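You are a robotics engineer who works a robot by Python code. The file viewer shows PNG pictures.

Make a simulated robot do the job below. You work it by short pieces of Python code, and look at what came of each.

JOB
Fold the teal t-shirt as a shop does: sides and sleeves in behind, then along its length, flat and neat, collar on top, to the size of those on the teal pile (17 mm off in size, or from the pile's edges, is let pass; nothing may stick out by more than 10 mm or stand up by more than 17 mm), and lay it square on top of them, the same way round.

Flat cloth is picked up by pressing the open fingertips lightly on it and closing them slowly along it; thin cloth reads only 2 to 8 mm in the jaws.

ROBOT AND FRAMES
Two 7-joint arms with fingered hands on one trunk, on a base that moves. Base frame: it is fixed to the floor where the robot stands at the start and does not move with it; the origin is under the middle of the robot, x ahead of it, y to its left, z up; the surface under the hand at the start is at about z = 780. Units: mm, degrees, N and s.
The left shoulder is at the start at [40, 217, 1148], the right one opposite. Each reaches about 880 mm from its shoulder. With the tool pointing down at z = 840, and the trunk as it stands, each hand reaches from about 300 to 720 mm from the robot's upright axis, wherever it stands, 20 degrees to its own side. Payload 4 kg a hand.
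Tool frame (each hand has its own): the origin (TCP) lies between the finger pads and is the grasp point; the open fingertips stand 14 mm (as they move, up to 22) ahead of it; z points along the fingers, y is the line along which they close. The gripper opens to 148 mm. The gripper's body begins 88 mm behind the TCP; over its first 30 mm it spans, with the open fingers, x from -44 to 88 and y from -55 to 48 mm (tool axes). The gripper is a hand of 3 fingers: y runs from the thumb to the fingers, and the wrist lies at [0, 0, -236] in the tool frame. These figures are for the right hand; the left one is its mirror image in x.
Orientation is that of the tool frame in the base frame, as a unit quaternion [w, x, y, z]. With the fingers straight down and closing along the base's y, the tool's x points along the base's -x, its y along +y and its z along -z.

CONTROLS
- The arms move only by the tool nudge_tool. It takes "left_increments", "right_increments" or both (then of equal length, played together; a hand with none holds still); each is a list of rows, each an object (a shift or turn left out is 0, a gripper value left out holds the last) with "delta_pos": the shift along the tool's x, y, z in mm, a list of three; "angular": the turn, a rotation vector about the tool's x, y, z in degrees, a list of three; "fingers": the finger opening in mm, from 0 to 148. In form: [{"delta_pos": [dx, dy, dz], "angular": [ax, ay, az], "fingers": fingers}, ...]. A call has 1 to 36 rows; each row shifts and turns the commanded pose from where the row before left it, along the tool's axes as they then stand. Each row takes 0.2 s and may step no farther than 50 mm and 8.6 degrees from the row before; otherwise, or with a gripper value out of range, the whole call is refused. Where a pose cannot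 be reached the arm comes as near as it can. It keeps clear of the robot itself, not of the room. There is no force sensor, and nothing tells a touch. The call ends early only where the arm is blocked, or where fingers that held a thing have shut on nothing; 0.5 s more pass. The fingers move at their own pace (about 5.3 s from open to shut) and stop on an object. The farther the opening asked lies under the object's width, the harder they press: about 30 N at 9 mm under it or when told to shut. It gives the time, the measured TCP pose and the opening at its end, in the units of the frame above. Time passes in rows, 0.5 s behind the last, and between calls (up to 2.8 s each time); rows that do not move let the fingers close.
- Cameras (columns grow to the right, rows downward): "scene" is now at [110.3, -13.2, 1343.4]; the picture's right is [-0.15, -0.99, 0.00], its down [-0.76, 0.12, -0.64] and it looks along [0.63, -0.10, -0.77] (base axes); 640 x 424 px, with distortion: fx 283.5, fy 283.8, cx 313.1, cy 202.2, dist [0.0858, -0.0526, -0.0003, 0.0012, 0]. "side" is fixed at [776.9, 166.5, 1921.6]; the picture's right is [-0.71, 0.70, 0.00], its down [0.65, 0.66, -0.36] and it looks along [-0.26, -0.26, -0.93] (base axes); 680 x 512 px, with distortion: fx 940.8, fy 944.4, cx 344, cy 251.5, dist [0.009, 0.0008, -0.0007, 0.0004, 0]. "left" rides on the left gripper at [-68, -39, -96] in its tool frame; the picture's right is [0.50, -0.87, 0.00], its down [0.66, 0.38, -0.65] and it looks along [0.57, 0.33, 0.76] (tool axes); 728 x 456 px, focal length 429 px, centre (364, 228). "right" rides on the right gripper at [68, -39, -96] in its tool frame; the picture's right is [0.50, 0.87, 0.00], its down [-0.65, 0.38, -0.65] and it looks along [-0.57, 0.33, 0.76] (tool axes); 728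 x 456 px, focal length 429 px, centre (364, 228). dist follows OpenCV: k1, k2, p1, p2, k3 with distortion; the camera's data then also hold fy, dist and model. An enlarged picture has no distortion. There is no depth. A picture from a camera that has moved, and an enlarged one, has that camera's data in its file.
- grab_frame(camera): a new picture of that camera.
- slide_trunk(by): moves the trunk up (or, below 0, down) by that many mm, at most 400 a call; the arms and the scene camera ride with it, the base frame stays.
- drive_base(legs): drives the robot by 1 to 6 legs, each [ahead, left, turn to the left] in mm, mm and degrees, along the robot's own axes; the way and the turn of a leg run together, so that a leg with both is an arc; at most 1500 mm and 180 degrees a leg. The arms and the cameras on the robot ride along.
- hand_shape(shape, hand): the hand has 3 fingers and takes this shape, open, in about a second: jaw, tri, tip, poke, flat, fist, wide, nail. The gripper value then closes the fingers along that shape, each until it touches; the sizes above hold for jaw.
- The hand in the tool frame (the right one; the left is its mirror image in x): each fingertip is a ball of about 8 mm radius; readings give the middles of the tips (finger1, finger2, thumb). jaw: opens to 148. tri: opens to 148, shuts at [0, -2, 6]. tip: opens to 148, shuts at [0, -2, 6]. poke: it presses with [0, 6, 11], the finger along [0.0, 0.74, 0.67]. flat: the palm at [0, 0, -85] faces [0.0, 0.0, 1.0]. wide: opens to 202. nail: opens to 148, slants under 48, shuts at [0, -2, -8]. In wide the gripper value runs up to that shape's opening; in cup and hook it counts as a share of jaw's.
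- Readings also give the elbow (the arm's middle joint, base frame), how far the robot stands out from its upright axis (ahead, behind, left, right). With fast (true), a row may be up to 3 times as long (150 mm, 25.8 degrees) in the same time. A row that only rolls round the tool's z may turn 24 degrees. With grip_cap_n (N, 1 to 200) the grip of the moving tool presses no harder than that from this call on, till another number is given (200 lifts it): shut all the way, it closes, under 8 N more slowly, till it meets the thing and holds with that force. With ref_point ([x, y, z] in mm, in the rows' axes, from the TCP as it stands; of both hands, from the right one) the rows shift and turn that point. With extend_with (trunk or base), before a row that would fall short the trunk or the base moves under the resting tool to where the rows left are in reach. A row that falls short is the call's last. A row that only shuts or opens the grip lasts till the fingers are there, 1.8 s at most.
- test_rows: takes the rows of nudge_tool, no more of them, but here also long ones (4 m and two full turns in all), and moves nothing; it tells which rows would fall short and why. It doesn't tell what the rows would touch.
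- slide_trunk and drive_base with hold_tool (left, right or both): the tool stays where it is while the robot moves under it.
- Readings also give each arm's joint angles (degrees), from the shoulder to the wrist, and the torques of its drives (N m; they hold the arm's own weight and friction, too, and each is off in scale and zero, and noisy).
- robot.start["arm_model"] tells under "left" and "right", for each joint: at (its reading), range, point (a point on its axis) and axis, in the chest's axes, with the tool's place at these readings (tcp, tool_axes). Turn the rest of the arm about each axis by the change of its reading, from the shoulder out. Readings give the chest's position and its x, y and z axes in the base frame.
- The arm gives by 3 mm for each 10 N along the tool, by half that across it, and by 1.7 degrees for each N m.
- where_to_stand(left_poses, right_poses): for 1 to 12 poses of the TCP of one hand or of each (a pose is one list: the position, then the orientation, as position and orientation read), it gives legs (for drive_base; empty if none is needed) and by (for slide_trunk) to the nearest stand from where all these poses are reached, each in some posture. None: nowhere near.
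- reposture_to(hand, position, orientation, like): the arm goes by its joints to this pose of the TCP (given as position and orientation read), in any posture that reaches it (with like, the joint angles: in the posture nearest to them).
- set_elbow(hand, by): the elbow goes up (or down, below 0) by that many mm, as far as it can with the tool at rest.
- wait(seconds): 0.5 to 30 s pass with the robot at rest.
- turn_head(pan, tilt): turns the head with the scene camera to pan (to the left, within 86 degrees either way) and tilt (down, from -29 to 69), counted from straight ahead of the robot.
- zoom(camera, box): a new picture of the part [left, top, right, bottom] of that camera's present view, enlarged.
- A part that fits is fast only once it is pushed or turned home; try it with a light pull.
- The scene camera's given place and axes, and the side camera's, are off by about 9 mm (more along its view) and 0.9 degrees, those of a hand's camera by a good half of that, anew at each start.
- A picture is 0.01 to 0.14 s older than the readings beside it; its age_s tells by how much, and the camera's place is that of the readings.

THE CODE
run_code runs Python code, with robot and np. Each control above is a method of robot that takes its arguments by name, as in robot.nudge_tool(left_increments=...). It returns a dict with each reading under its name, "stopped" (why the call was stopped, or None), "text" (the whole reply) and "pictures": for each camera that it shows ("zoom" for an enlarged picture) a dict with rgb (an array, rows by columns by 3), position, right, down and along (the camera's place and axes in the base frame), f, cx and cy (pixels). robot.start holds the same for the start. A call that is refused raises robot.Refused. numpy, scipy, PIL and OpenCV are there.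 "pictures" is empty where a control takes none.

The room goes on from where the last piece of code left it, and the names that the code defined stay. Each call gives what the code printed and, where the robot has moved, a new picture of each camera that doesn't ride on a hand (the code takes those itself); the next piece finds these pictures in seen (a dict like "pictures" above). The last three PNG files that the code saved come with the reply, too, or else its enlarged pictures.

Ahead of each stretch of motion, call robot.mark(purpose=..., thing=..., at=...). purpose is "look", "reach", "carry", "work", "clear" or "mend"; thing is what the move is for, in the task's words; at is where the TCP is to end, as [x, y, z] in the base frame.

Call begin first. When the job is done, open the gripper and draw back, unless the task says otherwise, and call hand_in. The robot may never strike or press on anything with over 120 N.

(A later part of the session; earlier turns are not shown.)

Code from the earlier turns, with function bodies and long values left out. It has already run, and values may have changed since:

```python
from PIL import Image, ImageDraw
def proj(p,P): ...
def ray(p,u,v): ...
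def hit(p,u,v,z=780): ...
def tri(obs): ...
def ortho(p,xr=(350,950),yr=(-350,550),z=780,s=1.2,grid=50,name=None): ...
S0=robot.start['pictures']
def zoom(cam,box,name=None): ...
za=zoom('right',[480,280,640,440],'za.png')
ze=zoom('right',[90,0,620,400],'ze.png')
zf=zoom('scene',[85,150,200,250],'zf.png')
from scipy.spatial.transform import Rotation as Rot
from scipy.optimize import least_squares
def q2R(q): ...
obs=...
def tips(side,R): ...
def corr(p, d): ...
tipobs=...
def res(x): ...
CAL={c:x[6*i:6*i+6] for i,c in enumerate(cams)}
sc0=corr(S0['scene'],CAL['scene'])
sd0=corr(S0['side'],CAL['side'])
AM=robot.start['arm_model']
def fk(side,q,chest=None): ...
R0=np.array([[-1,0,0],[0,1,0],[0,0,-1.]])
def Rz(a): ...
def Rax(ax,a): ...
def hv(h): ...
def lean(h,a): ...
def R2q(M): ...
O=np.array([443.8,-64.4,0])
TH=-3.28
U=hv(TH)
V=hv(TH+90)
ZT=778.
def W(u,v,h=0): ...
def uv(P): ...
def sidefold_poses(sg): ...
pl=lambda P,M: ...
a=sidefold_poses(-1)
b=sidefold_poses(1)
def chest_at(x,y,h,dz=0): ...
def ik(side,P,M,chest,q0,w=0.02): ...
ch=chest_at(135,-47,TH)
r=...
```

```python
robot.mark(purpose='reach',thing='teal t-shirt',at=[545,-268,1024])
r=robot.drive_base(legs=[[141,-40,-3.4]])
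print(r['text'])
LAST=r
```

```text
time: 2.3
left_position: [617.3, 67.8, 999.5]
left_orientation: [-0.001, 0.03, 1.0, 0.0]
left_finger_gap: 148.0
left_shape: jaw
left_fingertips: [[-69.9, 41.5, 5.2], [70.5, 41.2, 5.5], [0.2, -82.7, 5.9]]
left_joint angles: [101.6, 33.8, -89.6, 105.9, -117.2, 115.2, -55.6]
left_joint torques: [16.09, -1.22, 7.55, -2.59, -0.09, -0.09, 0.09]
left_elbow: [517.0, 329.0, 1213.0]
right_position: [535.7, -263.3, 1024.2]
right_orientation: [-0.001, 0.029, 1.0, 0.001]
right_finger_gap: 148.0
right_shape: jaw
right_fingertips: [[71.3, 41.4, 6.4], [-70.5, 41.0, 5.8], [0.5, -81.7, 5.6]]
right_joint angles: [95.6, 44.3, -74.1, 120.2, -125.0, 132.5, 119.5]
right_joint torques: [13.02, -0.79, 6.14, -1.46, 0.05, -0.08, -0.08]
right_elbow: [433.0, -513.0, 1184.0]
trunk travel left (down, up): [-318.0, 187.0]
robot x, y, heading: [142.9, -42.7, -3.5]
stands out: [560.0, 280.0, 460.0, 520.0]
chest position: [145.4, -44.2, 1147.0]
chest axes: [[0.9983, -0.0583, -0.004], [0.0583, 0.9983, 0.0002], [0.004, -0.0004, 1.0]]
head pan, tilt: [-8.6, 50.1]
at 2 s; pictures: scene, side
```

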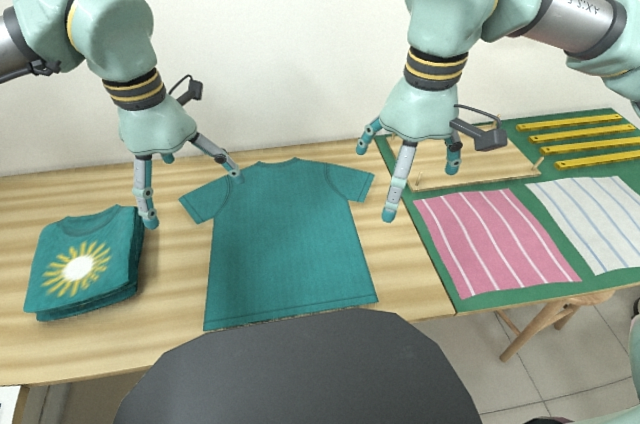

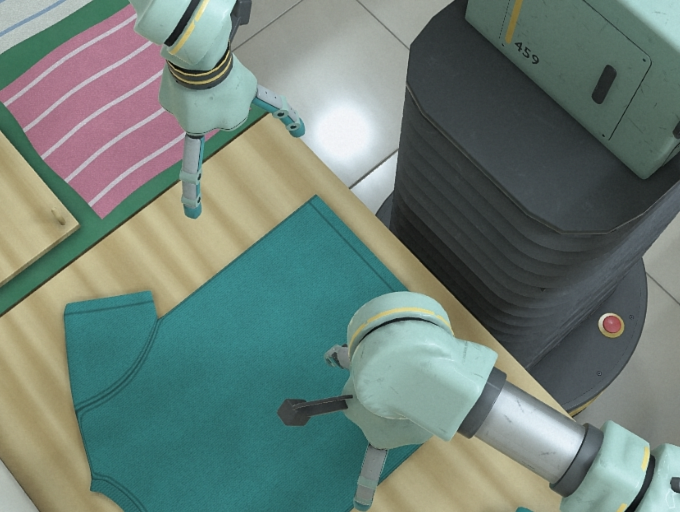

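```python
def grab(cam):
    p=robot.grab_frame(camera=cam)['pictures'][cam]; return p
S1={c:grab(c) for c in('scene','side','left','right')}
zg=zoom('scene',[15,190,165,330],'zg.png')
zh=zoom('scene',[170,145,390,340],'zh.png')
Image.fromarray(np.vstack([S1['left']['rgb'],S1['right']['rgb']])).save('hands.png')
```

```text
at 2 s; pictures: zg.png, zh.png, hands.png
```

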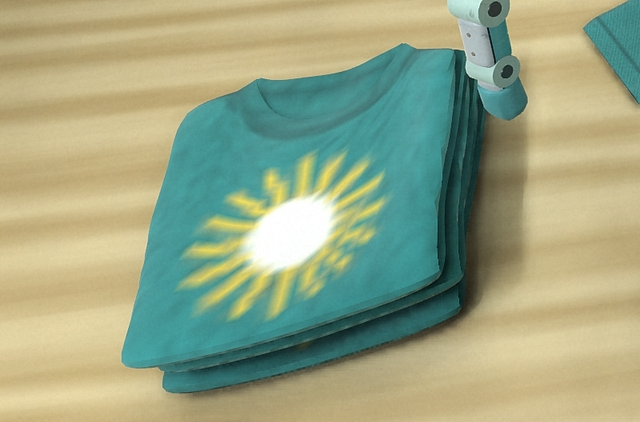

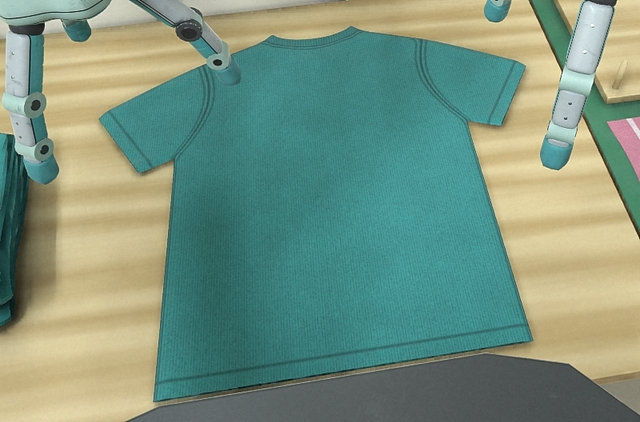

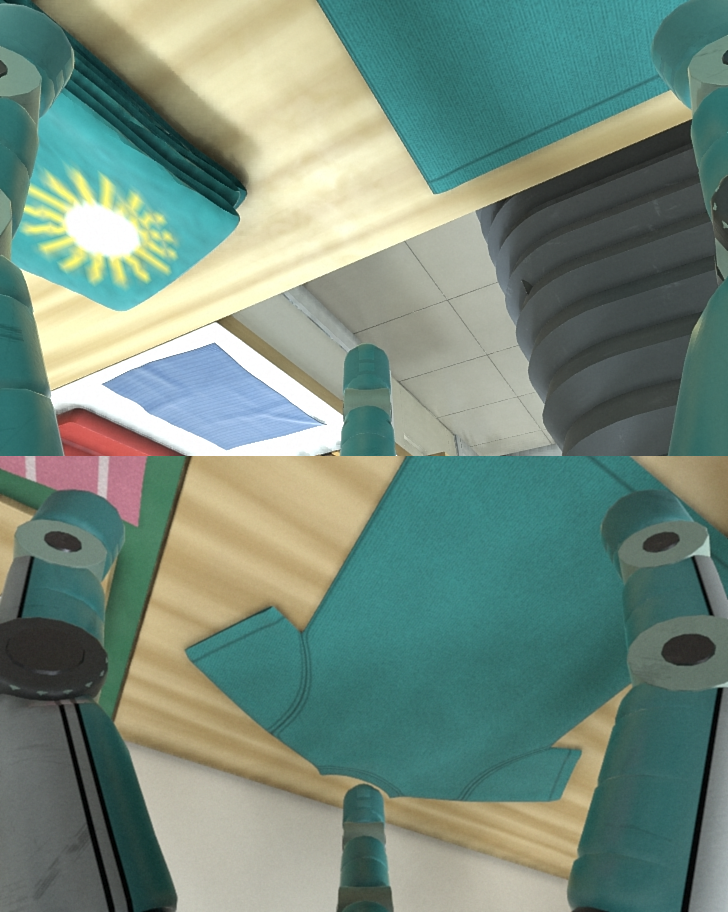

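```python
Lc=S1['left'];Rc=S1['right']
obs['hemR']+=[('scene',zh,532,341)]
obs['hemL']+=[('scene',zh,154,401),('left',Lc,435,194)]
obs['pitR']+=[('scene',zh,468,122),('right',Rc,303,631-456)]
obs['pitL']+=[('scene',zh,173,160),('right',Rc,553,747-456)]
obs['slRlo']+=[('scene',zh,501,126),('right',Rc,272,606-456)]
obs['slRhi']+=[('scene',zh,526,66),('right',Rc,185,651-456)]
obs['colR']+=[('scene',zh,351,26),('right',Rc,322,775-456)]
obs['colL']+=[('scene',zh,272,35),('right',Rc,397,797-456)]
obs['shR']+=[('scene',zh,422,39),('right',Rc,273,735-456)]
obs['slLlo']=[('scene',zh,140,174),('right',Rc,582,749-456),('right',ze,478,385)]
obs['slLhi']=[('scene',zh,99,119),('right',Rc,561,799-456),('right',ze,468,433)]
free={'sun':[('scene',zg,290,233),('left',Lc,102,230)],
'pcolL':[('scene',zg,259,79),('scene',zf,250,52)],
'pNL':[('scene',zg,123,361),('scene',zf,121,327),('left',Lc,122,309)],
'pNR':[('scene',zg,440,273),('scene',zf,470,258),('left',Lc,236,214)],
'pFR':[('scene',zg,453,50),('scene',zf,474,28),('right',za,258,396)],
'pNRb':[('scene',zg,460,308),('scene',zf,485,312),('right',za,468,76)],
'pNLb':[('scene',zg,163,388),('scene',zf,154,375)],
'pFRb':[('scene',zf,506,86),('right',za,196,274)]}
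cams=['scene','side','right','left']; names=list(obs); fn=list(free); n=len(names)
def res(x):
    d={c:x[6*i:6*i+6] for i,c in enumerate(cams)}; z0=x[24]; P=x[25:25+2*n].reshape(-1,2); F=x[25+2*n:].reshape(-1,3); r=[]
    for k,Pk in zip(names,P):
        for c,p,u,v in obs[k]:
            q=corr(p,d[c]); r+=list(np.cross(np.r_[Pk,z0]-q['position'],ray(q,u,v))/1.0)
    for k,Fk in zip(fn,F):
        for c,p,u,v in free[k]:
            q=corr(p,d[c]); r+=list(np.cross(Fk-q['position'],ray(q,u,v))/(1.0 if k in('sun','pcolL') else 3))
    for c,p,T,u,v in tipobs:
        q=corr(p,d[c]); r+=list(np.cross(T-q['position'],ray(q,u,v))/4)
    for c in cams:
        s=0.55 if c in('right','left') else 1
        r+=list(d[c][:3]/(0.55*s))+list(d[c][3:]/(np.array([4,4,7])*s))
    r.append((z0-783)/5)
    return np.array(r)
x0=np.r_[np.zeros(24),783,np.array([hit(obs[k][0][1],*obs[k][0][2:],783)[:2] for k in names]).ravel(),np.array([hit(free[k][0][1],*free[k][0][2:],820) for k in fn]).ravel()]
sol=least_squares(res,x0,loss='soft_l1'); x=sol.x
CAL={c:x[6*i:6*i+6] for i,c in enumerate(cams)}
cov=np.linalg.inv(sol.jac.T@sol.jac)
print({c:v.round(2) for c,v in CAL.items()},x[24],np.sqrt(cov[24,24]),sol.cost)
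PT={k:P for k,P in zip(names,x[25:25+2*n].reshape(-1,2))}
for k in PT: print(k,PT[k].round(1),uv(PT[k]).round(1))
FP={k:P for k,P in zip(fn,x[25+2*n:].reshape(-1,3))}
for k in FP: print(k,FP[k].round(1))
ortho(corr(zg,CAL['scene']),xr=(480,800),yr=(180,480),z=FP['sun'][2],s=2.5,grid=20,name='a.png')
ortho(corr(Lc,CAL['left']),xr=(480,800),yr=(180,480),z=FP['sun'][2],s=2.5,grid=20,name='b.png')
```

```text
{'scene': array([ 0.19, -0.72,  0.56,  6.47,  1.04, 11.5 ]), 'side': array([-0.18,  0.11,  0.02,  0.3 ,  0.07,  5.65]), 'right': array([-0.02,  0.41,  0.09,  0.96,  0.48, -6.57]), 'left': array([-0.08,  0.  ,  0.12, -0.15,  0.43, 11.9 ])} 781.6671313478856 2.168298437765733 39.8984880826136
hemR [ 434.3 -229.3] [-1.000e-01 -1.652e+02]
hemL [452.9 100.6] [ -0.4 165.3]
pitR [ 692.7 -246. ] [ 258.9 -167. ]
pitL [711.8  88.3] [258.8 167.8]
slRlo [ 678.6 -281.8] [ 246.8 -203.6]
slRhi [ 765.1 -342.3] [ 336.7 -259.1]
colR [ 887.7 -142. ] [447.6 -52.1]
colL [891.9 -36.3] [445.7  53.7]
shR [ 842.  -226.3] [ 406.8 -138.8]
slLlo [699.8 122.8] [244.8 201.6]
slLhi [791.5 175.7] [333.4 259.6]
sun [604.4 320.9 833.9]
pcolL [748.  384.5 828.8]
pNL [534.9 390.4 835.2]
pNR [556.6 224.1 830. ]
pFR [716.5 232.4 858.2]
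pNRb [555.9 232.6 783.5]
pNLb [539.7 403.8 785.5]
pFRb [744.7 245.  780.4]
at 2 s; pictures: a.png, b.png
```

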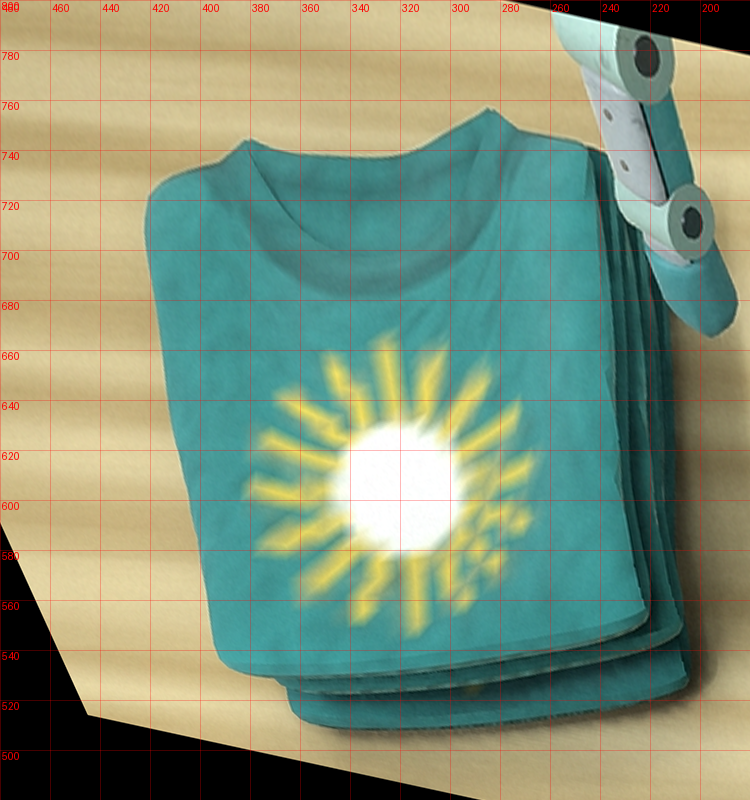

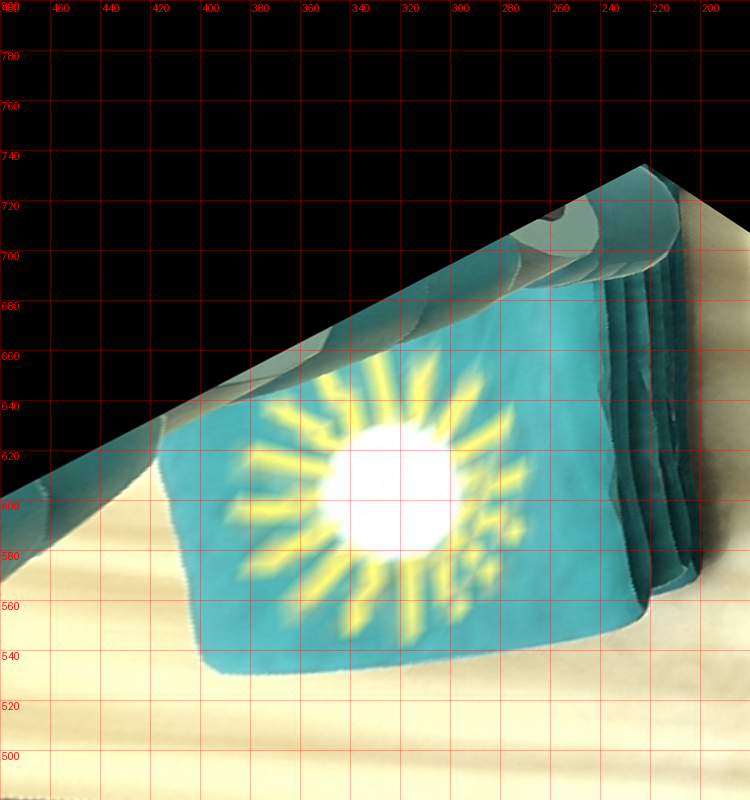

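```python
from scipy.spatial.transform import Slerp
def meas(r,s): return np.array(r[s+'_position'],float), q2R(np.array(r[s+'_orientation'])/np.linalg.norm(r[s+'_orientation']))
def rows_from(P0,M0,path):
    rows=[]
    for P,M,g in path:
        row={'delta_pos':[float(t) for t in M0.T@(P-P0)],'angular':[float(t) for t in np.degrees(Rot.from_matrix(M0.T@M).as_rotvec())]}
        if g is not None: row['fingers']=float(g)
        rows.append(row);P0,M0=P,M
    return rows
CMD={s:meas(LAST,s) for s in('left','right')}
def mk(left,right):
    kw={}
    if left: kw['left_increments']=rows_from(*CMD['left'],left)
    if right: kw['right_increments']=rows_from(*CMD['right'],right)
    return kw
def test(left=None,right=None):
    kw=mk(left,right)
    for k,v in kw.items(): print(k,len(v),'max step',round(max(np.linalg.norm(r['delta_pos']) for r in v),1),round(max(np.linalg.norm(r['angular']) for r in v),1))
    r=robot.test_rows(**kw); print(r['text']); return r
def show(r):
    for s in('left','right'):
        P,M=meas(r,s); Pc,Mc=CMD[s]
        print(s,P.round(1),'err',(P-Pc).round(1),np.degrees(Rot.from_matrix(M@Mc.T).as_rotvec()).round(1),'gap',r[s+'_finger_gap'],'tipz',[round(t[2],1) for t in tips(s,r)],'tq',r[s+'_joint torques'])
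    print('t',r['time'],'stopped',r['stopped'])
def play(left=None,right=None,quiet=False,**opt):
    global LAST
    r=robot.nudge_tool(**mk(left,right),**opt); LAST=r
    if left: CMD['left']=left[-1][:2]
    if right: CMD['right']=right[-1][:2]
    if not quiet or r['stopped']: show(r)
    if r['stopped']: print(r['text'])
    return r
def ss(t): return t*t*(3-2*t)
def slerp(A,B,t): return A@Rot.from_rotvec(t*Rot.from_matrix(A.T@B).as_rotvec()).as_matrix()
def bez(ctrl,t):
    c=[np.array(k,float) for k in ctrl]
    while len(c)>1: c=[(1-t)*a+t*b for a,b in zip(c[:-1],c[1:])]
    return c[0]
def seg(A,B,n,g=None,via=(),ease=ss):
    return [(bez([A[0],*via,B[0]],ease(i/n)),slerp(A[1],B[1],ease(i/n)),g) for i in range(1,n+1)]
DIRS=np.array([[.866,.5],[-.866,.5],[0,-1]])
def ztip(g): return 14-8*((g-74)/74)**2
def tiploc(g): return np.c_[DIRS*(8+g/2),np.full(3,ztip(g))]
def anchor_pose(M,g,Pa,inward):
    # TCP so that the tip lying farthest towards `inward` has its centre at Pa
    T=tiploc(g)@M.T; i=np.argmax(tiploc(44)@M.T@inward); return Pa-T[i]
def side_setup(sg):
    m=lambda psi: psi if sg<0 else -180-psi
    d={}
    d['Mf0']=lean(TH+sg*22,15)@Rz(TH+m(68))@R0
    d['Mn0']=lean(TH+180,7)@Rz(TH+m(30))@R0
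    d['Mf1']=lean(TH+sg*90,24)@lean(TH-sg*12,26)@Rz(TH+m(102))@R0
    d['Mn1']=lean(TH+sg*90,35)@lean(TH+180,3)@Rz(TH+m(30))@R0
    return d
D=side_setup(-1); G0=44
Af=(322,-181); An=(15,-107)
pre_f=(anchor_pose(D['Mf0'],G0,W(*Af,8+22),V),D['Mf0']); pre_n=(anchor_pose(D['Mn0'],G0,W(*An,8+22),V),D['Mn0'])
for P,M in(pre_f,pre_n): print(P.round(1),[(uv(P+M@t).round(0),round((P+M@t)[2]-ZT-8,1)) for t in tiploc(G0)])
Lp=seg(CMD['left'],pre_n,20,G0,via=[[500,-60,960],pre_n[0]+[0,0,70]]); Rp=seg(CMD['right'],pre_f,20,G0,via=[[680,-285,990],pre_f[0]+[0,0,70]])
test(Lp,Rp)
Lx=[(pre_n[0],pre_n[1],None),(W(12,-85,45),slerp(D['Mn0'],D['Mn1'],.5),None),(W(12,-55,25),D['Mn1'],None),(W(12,0,35),D['Mn1'],None)]
Rx=[(pre_f[0],pre_f[1],None),(W(318,-85,100),slerp(D['Mf0'],D['Mf1'],.5),None),(W(318,20,28),D['Mf1'],None),(W(318,70,40),D['Mf1'],None)]
_=test(Lp+Lx,Rp+Rx)
```

```text
[ 754.  -291.8  824.1] [(array([ 303., -229.]), np.float64(22.0)), (array([ 322., -181.]), np.float64(22.0)), (array([ 353., -221.]), np.float64(33.6))]
[ 437.8 -197.3  822.4] [(array([ -30., -133.]), np.float64(27.5)), (array([  15., -107.]), np.float64(22.0)), (array([  15., -159.]), np.float64(22.0))]
left_increments 20 max step 32.5 2.3
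right_increments 20 max step 25.1 5.2
every row is in reach
left fingertips at the last pose, as now bent (base frame): [[482.0, -128.0, 812.0], [356.0, -193.0, 827.0], [474.0, -270.0, 812.0]]
right fingertips at the last pose, as now bent (base frame): [[689.0, -340.0, 809.0], [750.0, -211.0, 809.0], [827.0, -326.0, 841.0]]
left_increments 24 max step 55.9 17.6
right_increments 24 max step 135.5 21.7
every row is in reach
left fingertips at the last pose, as now bent (base frame): [[499.0, -14.0, 766.0], [374.0, -61.0, 812.0], [493.0, -130.0, 848.0]]
right fingertips at the last pose, as now bent (base frame): [[742.0, -91.0, 829.0], [720.0, 37.0, 772.0], [841.0, 10.0, 840.0]]
at 2 s; pictures: scene, side
```

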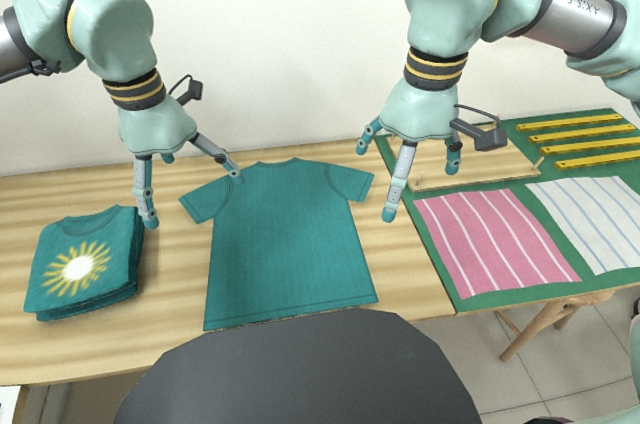

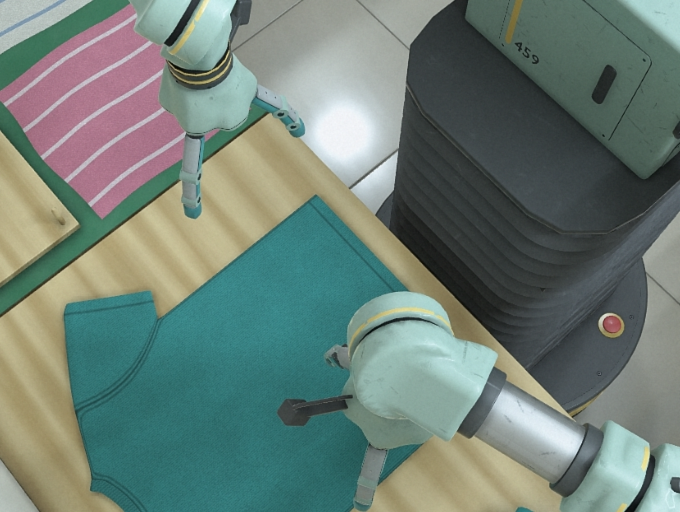

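```python
robot.mark(purpose='reach',thing='right sleeve and hem corner of the teal t-shirt',at=[float(t) for t in pre_f[0]])
r=play(Lp,Rp)
print(r['left_fingertips'],r['right_fingertips'],r['left_joint angles'],r['right_joint angles'],r['chest position'])
def hands(name='hands.png'):
    a=grab('left');b=grab('right'); Image.fromarray(np.vstack([a['rgb'],b['rgb']])).save(name); return a,b
HL,HR=hands()
```

```text
left [ 437.2 -197.4  822.9] err [-0.6 -0.1  0.5] [ 0.3 -0.1 -0.1] gap 44.8 tipz [np.float64(816.5), np.float64(822.3), np.float64(814.7)] tq [14.78, -2.28, 8.08, 0.47, 0.06, 0.07, 0.14]
right [ 753.4 -291.5  825.2] err [-0.6  0.3  1.1] [-0.2 -0.  -0.4] gap 45.1 tipz [np.float64(816.0), np.float64(816.2), np.float64(827.3)] tq [17.99, 0.58, 6.63, 0.31, -0.19, -0.08, 0.01]
t 7.6 stopped None
[[-26.3, 14.8, 4.7], [26.3, 14.8, 4.3], [0.1, -30.0, 6.3]] [[26.1, 15.4, 5.4], [-25.4, 15.5, 5.1], [-0.7, -29.7, 5.8]] [74.5, -7.7, -91.4, 100.2, -135.1, 111.7, 11.5] [83.1, 30.8, -95.2, 80.4, -136.5, 90.9, 48.6] [146.2, -45.7, 1146.3]
at 8 s; pictures: scene, side, hands.png
```

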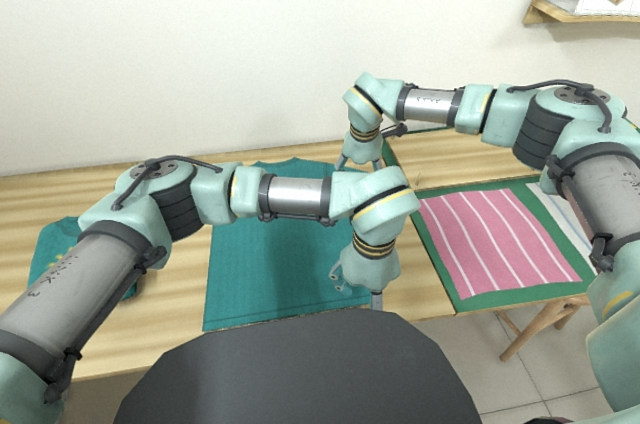

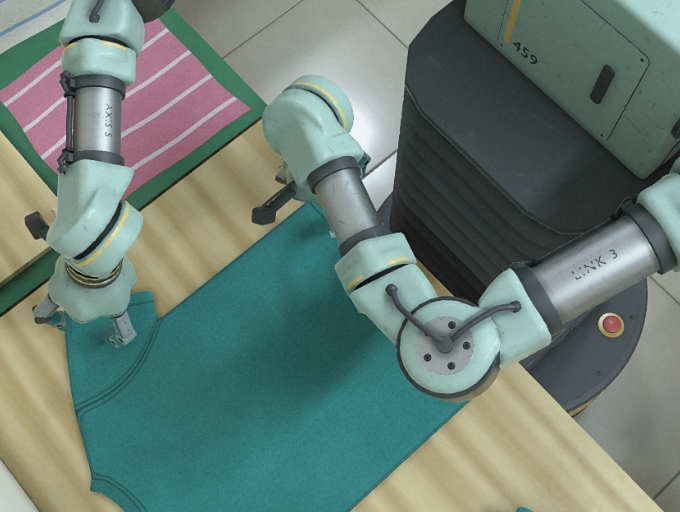

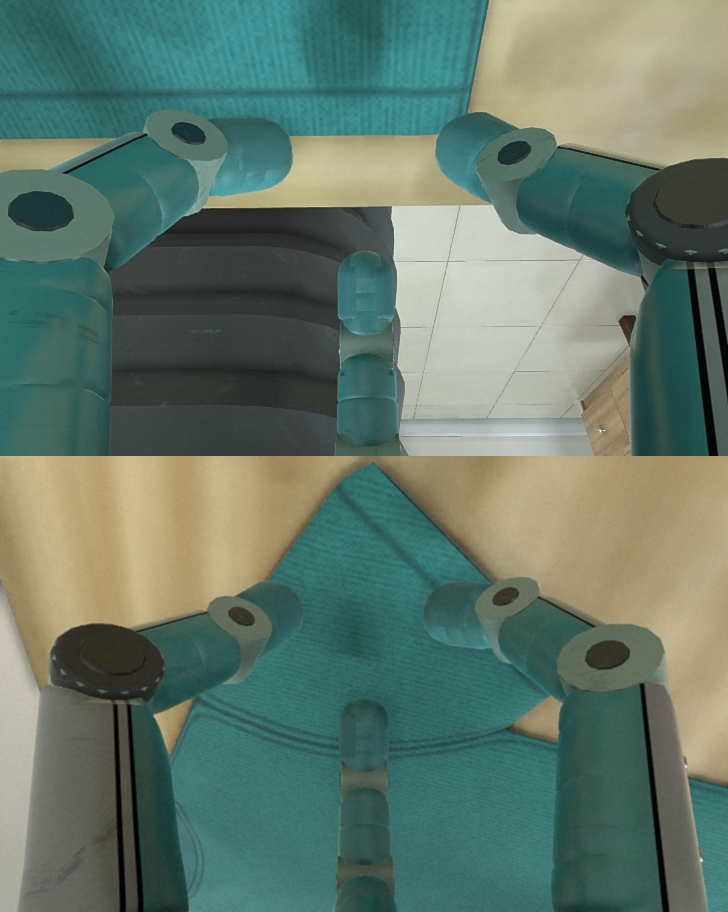

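```python
def ztip(g): return 5.4
def draw(p,pts,col='red',I=None,rad=3):
    I=I or Image.fromarray(p['rgb']); Dr=ImageDraw.Draw(I)
    for P in pts:
        u,v=proj(p,P); Dr.ellipse([u-rad,v-rad,u+rad,v+rad],fill=col)
    return I
ims=[]
for s,p in(('left',HL),('right',HR)):
    T=tips(s,LAST)
    I=draw(p,T); draw(p,[np.r_[t[:2],782] for t in T],'yellow',I); draw(p,[np.r_[v,782] for v in PT.values()],'blue',I)
    q=corr(p,CAL[s]); draw(q,T,'magenta',I,2); draw(q,[np.r_[v,782] for v in PT.values()],'cyan',I,2)
    ims.append(np.array(I))
Image.fromarray(np.vstack(ims)).save('hands.png')
```

```text
at 8 s; pictures: hands.png
```

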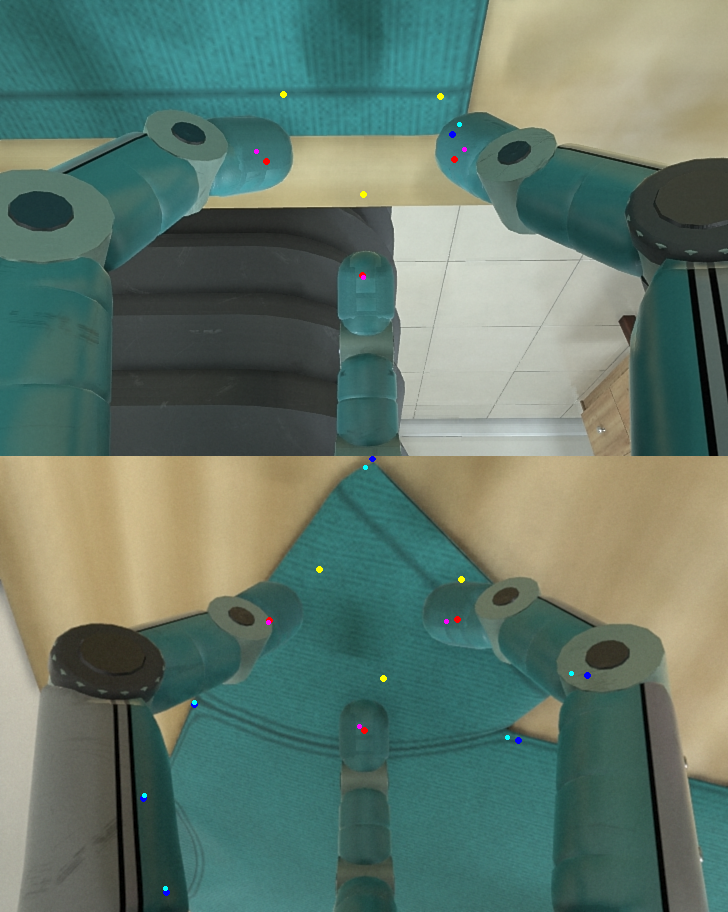

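```python
def chest_of(r): return (np.array(r['chest position'],float),np.array(r['chest axes']).T)
def Jv(s,r):
    q=np.array(r[s+'_joint angles']);c=chest_of(r);P=fk(s,q,c)[0]
    return np.stack([(fk(s,q+0.01*np.eye(7)[i],c)[0]-P)/np.radians(0.01)/1000 for i in range(7)],1)
def fz(s,r,r0):
    J=Jv(s,r); d=np.array(r[s+'_joint torques'])-np.array(r0[s+'_joint torques'])
    w=np.array([1,1,1,1,3,3,3.]); j=J[2]*w
    return -float(j@(d*w)/(j@j))
def shift(s,d,n,g=None,ease=ss):
    P,M=CMD[s]; return [(P+np.array(d,float)*ease(i/n),M,g) for i in range(1,n+1)]
def rep(r,r0):
    print(' | '.join(f"{s} cmdz {CMD[s][0][2]:.1f} z {r[s+'_position'][2]:.1f} tips {[round(float(t[2]),1) for t in tips(s,r)]} gap {r[s+'_finger_gap']} Fz {fz(s,r,r0):.1f}" for s in('left','right')))
REF=play(shift('left',[0,0,-20],4),shift('right',[0,0,-20],4),quiet=True); rep(REF,REF)
for i in range(2):
    r=play(shift('left',[0,0,-2],1),shift('right',[0,0,-2],1),quiet=True); rep(r,REF)
    if max(fz('left',r,REF),fz('right',r,REF))>2.5: break
HL,HR=hands()
```

```text
left cmdz 802.4 z 803.2 tips [796.8, 802.6, 795.0] gap 44.8 Fz -0.0 | right cmdz 804.1 z 805.8 tips [796.6, 796.8, 807.9] gap 45.1 Fz -0.0
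left cmdz 800.4 z 800.9 tips [794.5, 800.3, 792.7] gap 44.8 Fz -0.6 | right cmdz 802.1 z 804.0 tips [794.8, 795.0, 806.1] gap 45.1 Fz 0.0
left cmdz 798.4 z 799.5 tips [793.1, 798.9, 791.3] gap 44.8 Fz -0.2 | right cmdz 800.1 z 802.1 tips [792.9, 793.1, 804.2] gap 45.1 Fz 0.2
at 10 s; pictures: scene, side, hands.png
```

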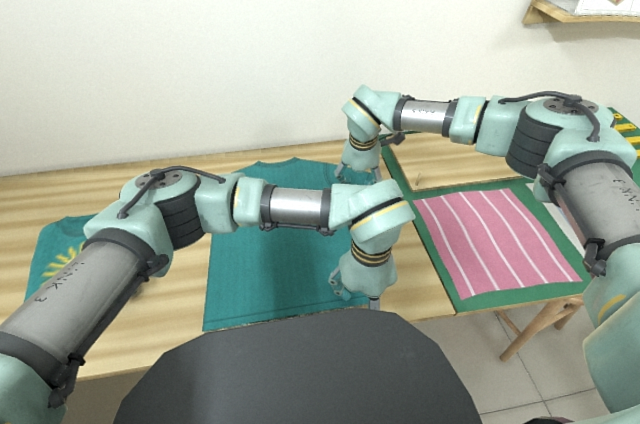

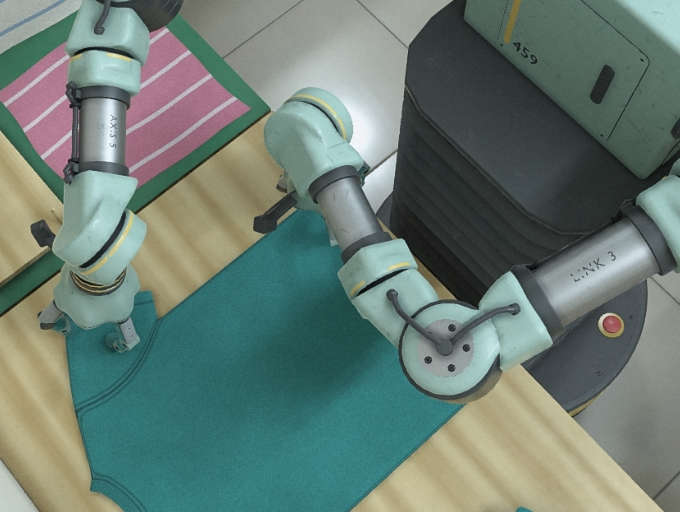

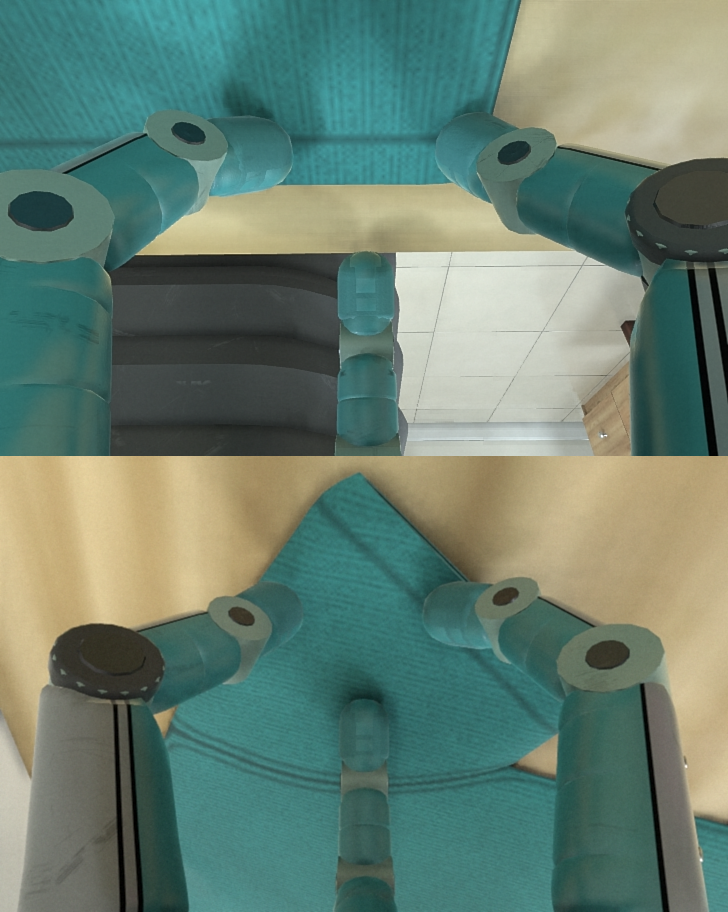

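```python
def touch(ref,thr=2.5,step=1.5,nmax=6,sides=('left','right')):
    go={s:s in sides for s in('left','right')}
    for i in range(nmax):
        r=play(shift('left',[0,0,-step],1) if go['left'] else None,shift('right',[0,0,-step],1) if go['right'] else None,quiet=True); rep(r,ref)
        for s in go:
            if fz(s,r,ref)>thr: go[s]=False
        if not any(go.values()): break
    return r
r=touch(REF,step=2,nmax=4)
show(r)
HL,HR=hands()
```

```text
left cmdz 796.4 z 798.0 tips [790.3, 797.3, 789.9] gap 44.8 Fz 1.2 | right cmdz 798.1 z 800.0 tips [790.8, 791.0, 802.1] gap 45.1 Fz 1.3
left cmdz 794.4 z 797.7 tips [790.0, 796.9, 789.6] gap 44.4 Fz 4.3 | right cmdz 796.1 z 800.0 tips [790.7, 790.6, 802.1] gap 44.4 Fz 3.7
left [ 437.9 -197.   797.7] err [0.1 0.3 3.3] [ 0.3 -0.3  0. ] gap 44.4 tipz [np.float64(790.0), np.float64(796.9), np.float64(789.6)] tq [12.16, -3.55, 5.89, 0.17, 0.14, -0.23, 0.13]
right [ 753.6 -291.2  800. ] err [-0.4  0.6  3.9] [-0.1  0.  -0.2] gap 44.4 tipz [np.float64(790.7), np.float64(790.6), np.float64(802.1)] tq [14.93, 0.16, 5.72, -0.08, 0.0, -0.28, -0.09]
t 11.3 stopped None
at 11 s; pictures: scene, side, hands.png
```

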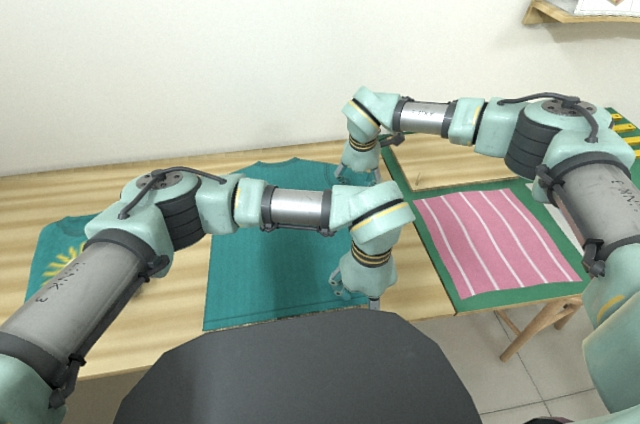

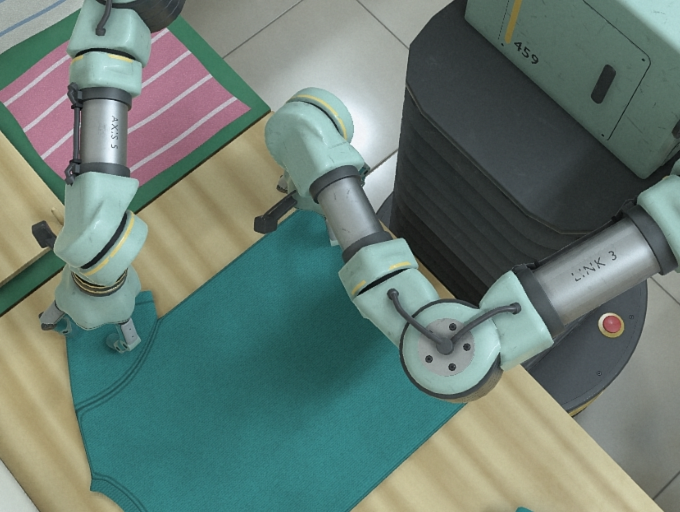

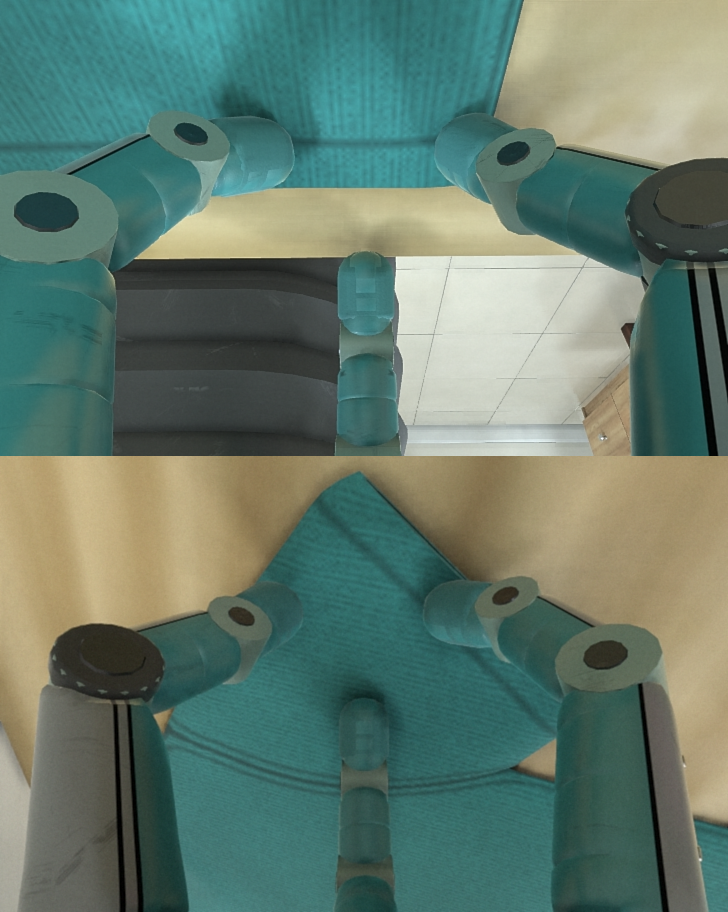

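```python
def close_path(s,g0,inward,step=4,gend=4,frac=1.0):
    P,M=CMD[s]; Pa=np.zeros(3); base=anchor_pose(M,g0,Pa,inward); out=[]
    gs=list(np.arange(g0-step,0,-step))+[0,0,0]
    for g in gs:
        d=anchor_pose(M,max(g,gend),Pa,inward)-base; d[:2]*=frac
        out.append((P+d,M,float(g)))
    return out
robot.mark(purpose='work',thing='pinch the right sleeve and hem corner',at=[float(t) for t in close_path('right',44,V)[-1][0]])
r=play(close_path('left',44,V),close_path('right',44,V)); rep(r,REF)
print(r['left_fingertips'],r['right_fingertips'])
HL,HR=hands()
```

```text
left [ 448.  -180.   794.3] err [-0.7  0.5  1.1] [ 0.3 -0.1 -0.1] gap 11.8 tipz [np.float64(791.8), np.float64(792.8), np.float64(790.8)] tq [14.28, -2.14, 7.45, 0.24, -0.1, 0.04, 0.15]
right [ 752.5 -272.2  795.1] err [-0.1 -0.2  1.6] [-0.1  0.  -0.2] gap 10.4 tipz [np.float64(793.4), np.float64(793.7), np.float64(793.9)] tq [17.08, 0.33, 6.67, 0.32, -0.07, -0.18, -0.04]
t 14.5 stopped None
left cmdz 793.2 z 794.3 tips [791.8, 792.8, 790.8] gap 11.8 Fz -0.4 | right cmdz 793.5 z 795.1 tips [793.4, 793.7, 793.9] gap 10.4 Fz 0.4
[[-5.7, 4.3, 2.2], [3.7, 1.9, 2.0], [-0.1, -8.3, 3.0]] [[4.4, 2.2, 1.2], [-6.1, 0.7, 1.2], [-0.8, -6.0, 2.9]]
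at 15 s; pictures: scene, side, hands.png
```

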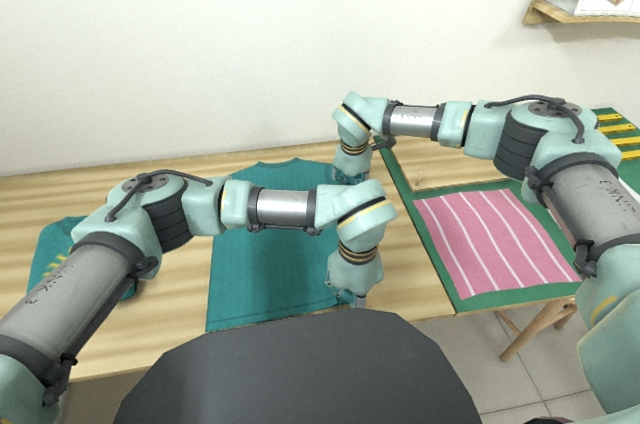

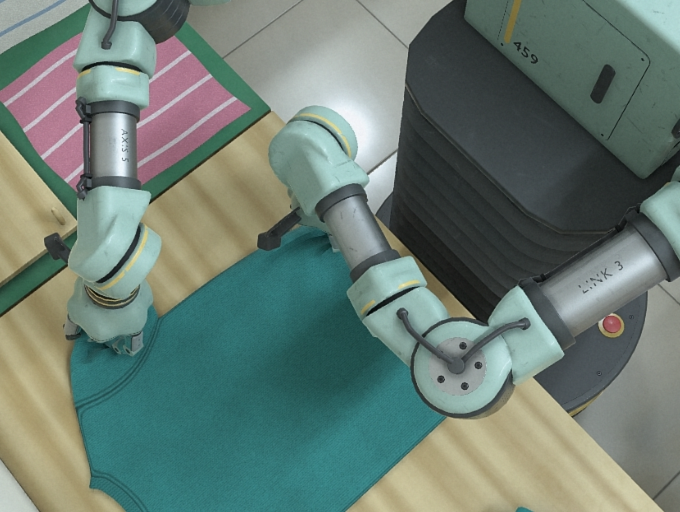

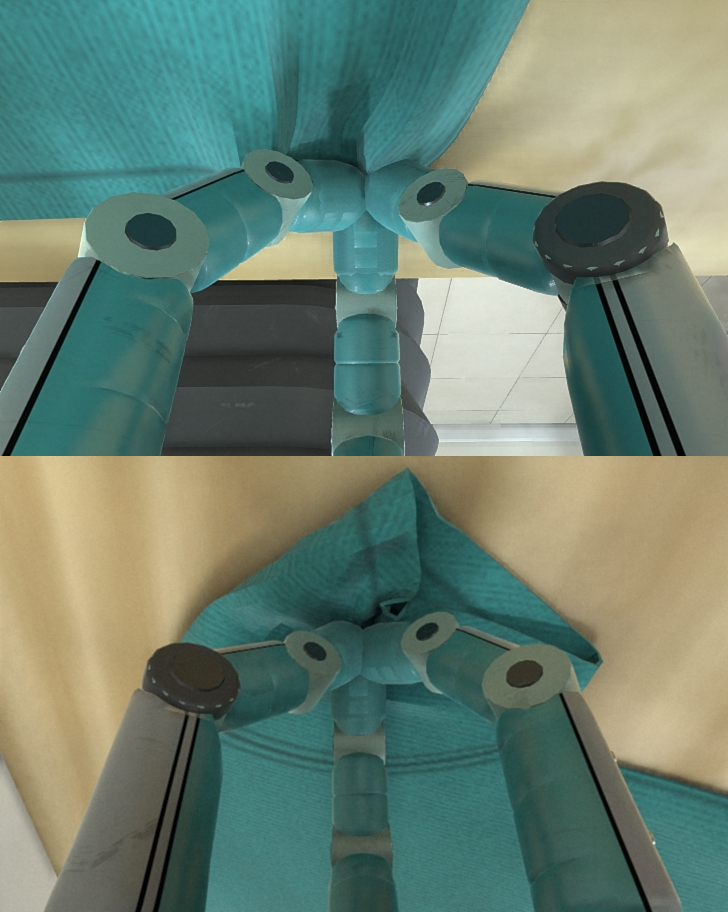

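```python
_=zoom('left',[260,90,480,260],'a.png'); _=zoom('right',[260,80,520,260],'b.png'); _=zoom('scene',[300,250,400,320],'c.png')
```

```text
at 15 s; pictures: a.png, b.png, c.png
```

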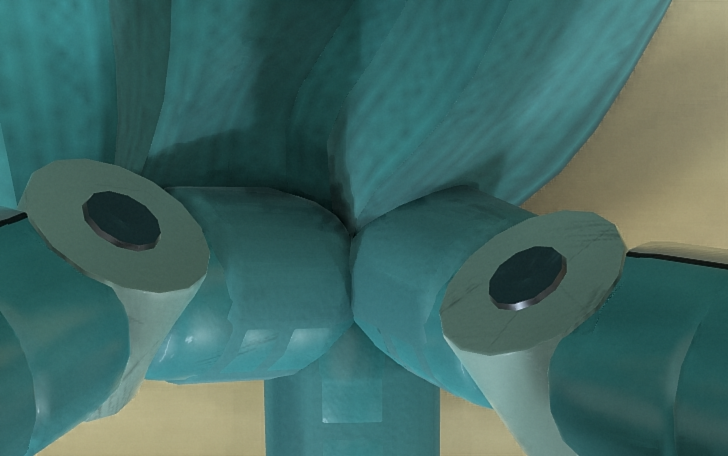

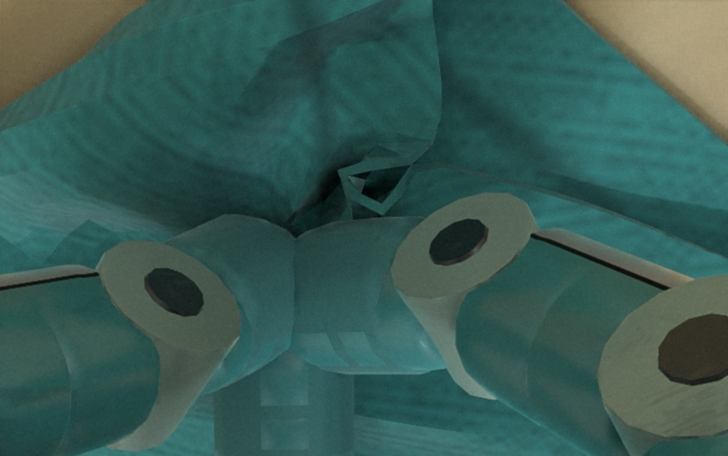

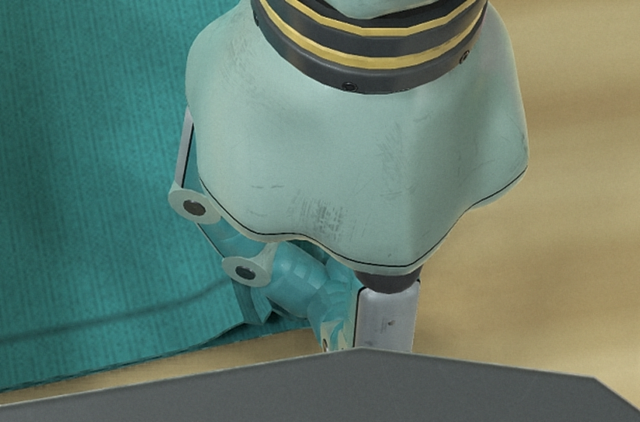

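```python
ZT=780.
def arc(s,M0,M1,p0,p1,H,th0,th1,n,ease=ss,g=None):
    # p0,p1: (u,v,h) ; half ellipse between them with extra height H
    out=[]
    for i in range(1,n+1):
        th=np.radians(th0+(th1-th0)*ease(i/n)); t=(1-np.cos(th))/2
        p=(1-t)*np.array(p0)+t*np.array(p1); p[2]+=H*np.sin(th)
        out.append((W(*p),slerp(M0,M1,th/np.pi),g))
    return out
def uvh(P): return np.r_[uv(P),P[2]-ZT]
n0=uvh(CMD['left'][0]); f0=uvh(CMD['right'][0]); print(n0,f0)
n1=[12,-58,24]; f1=[319,12,26]
Lp=arc('left',D['Mn0'],D['Mn1'],n0,n1,20,0,90,10); Rp=arc('right',D['Mf0'],D['Mf1'],f0,f1,72,0,90,10)
robot.mark(purpose='work',thing='fold the right side and sleeve in',at=[float(t) for t in W(*f1)])
r=play(Lp,Rp)
HL,HR=hands()
```

```text
[  11.58342115 -115.66012702   13.19993822] [ 320.18976439 -189.60872821   13.54703014]
left [ 449.6 -152.2  819.3] err [-1.  -0.4  0.7] [ 0.3  0.1 -0.2] gap 11.8 tipz [np.float64(815.0), np.float64(817.8), np.float64(818.2)] tq [13.56, -1.67, 7.13, 1.25, -0.16, -0.3, 0.13]
right [ 756.9 -175.1  873.2] err [-0.9 -3.8  1.4] [ 0.3  0.  -0.5] gap 0.0 tipz [np.float64(866.9), np.float64(865.6), np.float64(870.0)] tq [18.49, -0.54, 6.49, -0.83, -0.34, -0.04, -0.08]
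t 16.8 stopped stopped in row 10 (right hand): the held thing left the tool; the commanded pose is now the measured one
time: 16.8
left_position: [449.6, -152.2, 819.3]
left_orientation: [-0.086, -0.223, 0.962, -0.13]
left_finger_gap: 11.8
left_shape: jaw
left_fingertips: [[-5.7, 4.3, 2.2], [3.7, 1.9, 2.0], [-0.1, -8.3, 3.0]]
left_joint angles: [66.2, 10.1, -85.2, 118.2, -141.4, 100.4, 13.6]
left_joint torques: [13.56, -1.67, 7.13, 1.25, -0.16, -0.3, 0.13]
left_elbow: [530.0, 185.0, 1003.0]
right_position: [756.9, -175.1, 873.2]
right_orientation: [0.039, -0.654, 0.731, -0.19]
right_finger_gap: 0.0
right_shape: jaw
right_fingertips: [[5.2, 3.2, 6.8], [-6.1, 3.0, 5.9], [-0.3, -5.5, 5.4]]
right_joint angles: [91.4, 14.6, -102.7, 80.3, -139.4, 98.7, 41.9]
right_joint torques: [18.49, -0.54, 6.49, -0.83, -0.34, -0.04, -0.08]
right_elbow: [525.0, -347.0, 1150.0]
left joints allow a turn about the tool's z of: [270.0, -180.0]
right joints allow a turn about the tool's z of: [140.0, -230.0]
trunk travel left (down, up): [-318.0, 187.0]
robot x, y, heading: [142.9, -42.7, -3.5]
stands out: [660.0, 280.0, 320.0, 350.0]
chest position: [146.4, -43.9, 1147.1]
chest axes: [[0.9983, -0.0584, -0.0049], [0.0584, 0.9983, -0.0001], [0.0049, -0.0001, 1.0]]
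head pan, tilt: [-8.6, 50.1]
stopped in row 10 (right hand): the held thing left the tool; the commanded pose is now the measured one
at 17 s; pictures: scene, side, hands.png
```

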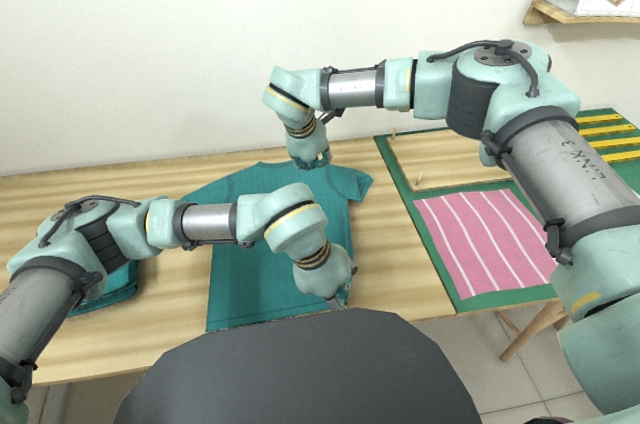

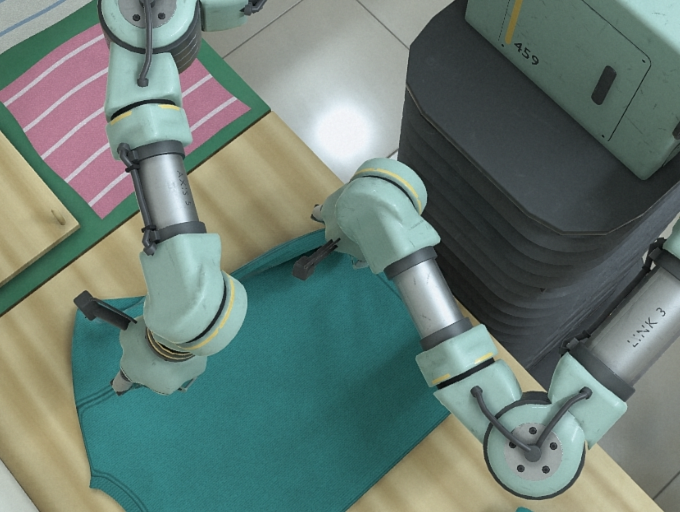

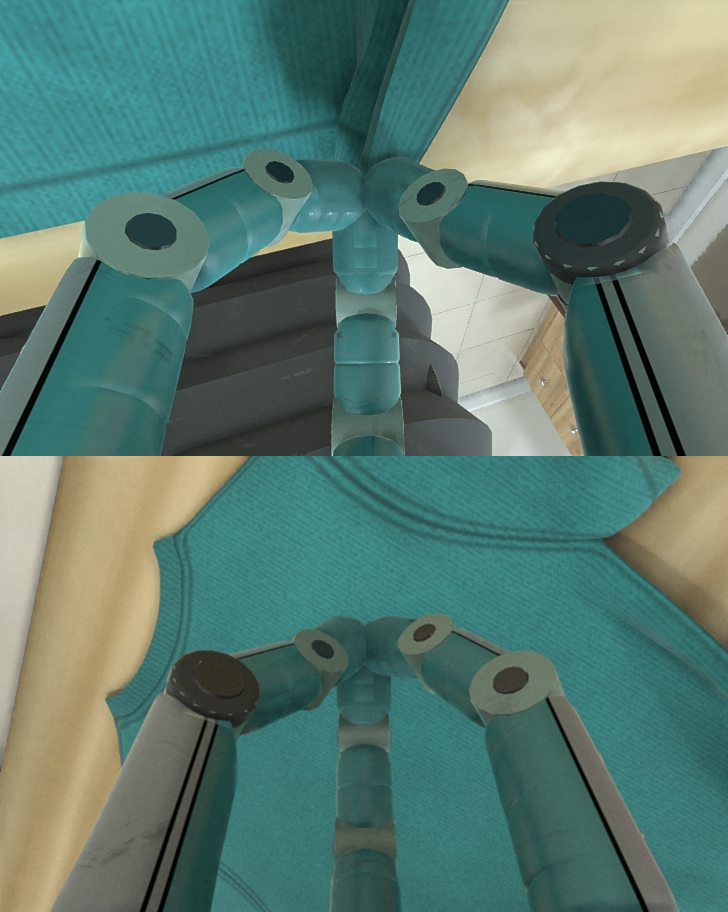

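```python
CMD={s:meas(LAST,s) for s in('left','right')}
_=zoom('side',[40,230,300,450],'a.png'); _=zoom('scene',[290,140,400,230],'b.png'); _=zoom('left',[240,0,520,220],'c.png')
```

```text
at 17 s; pictures: a.png, b.png, c.png
```

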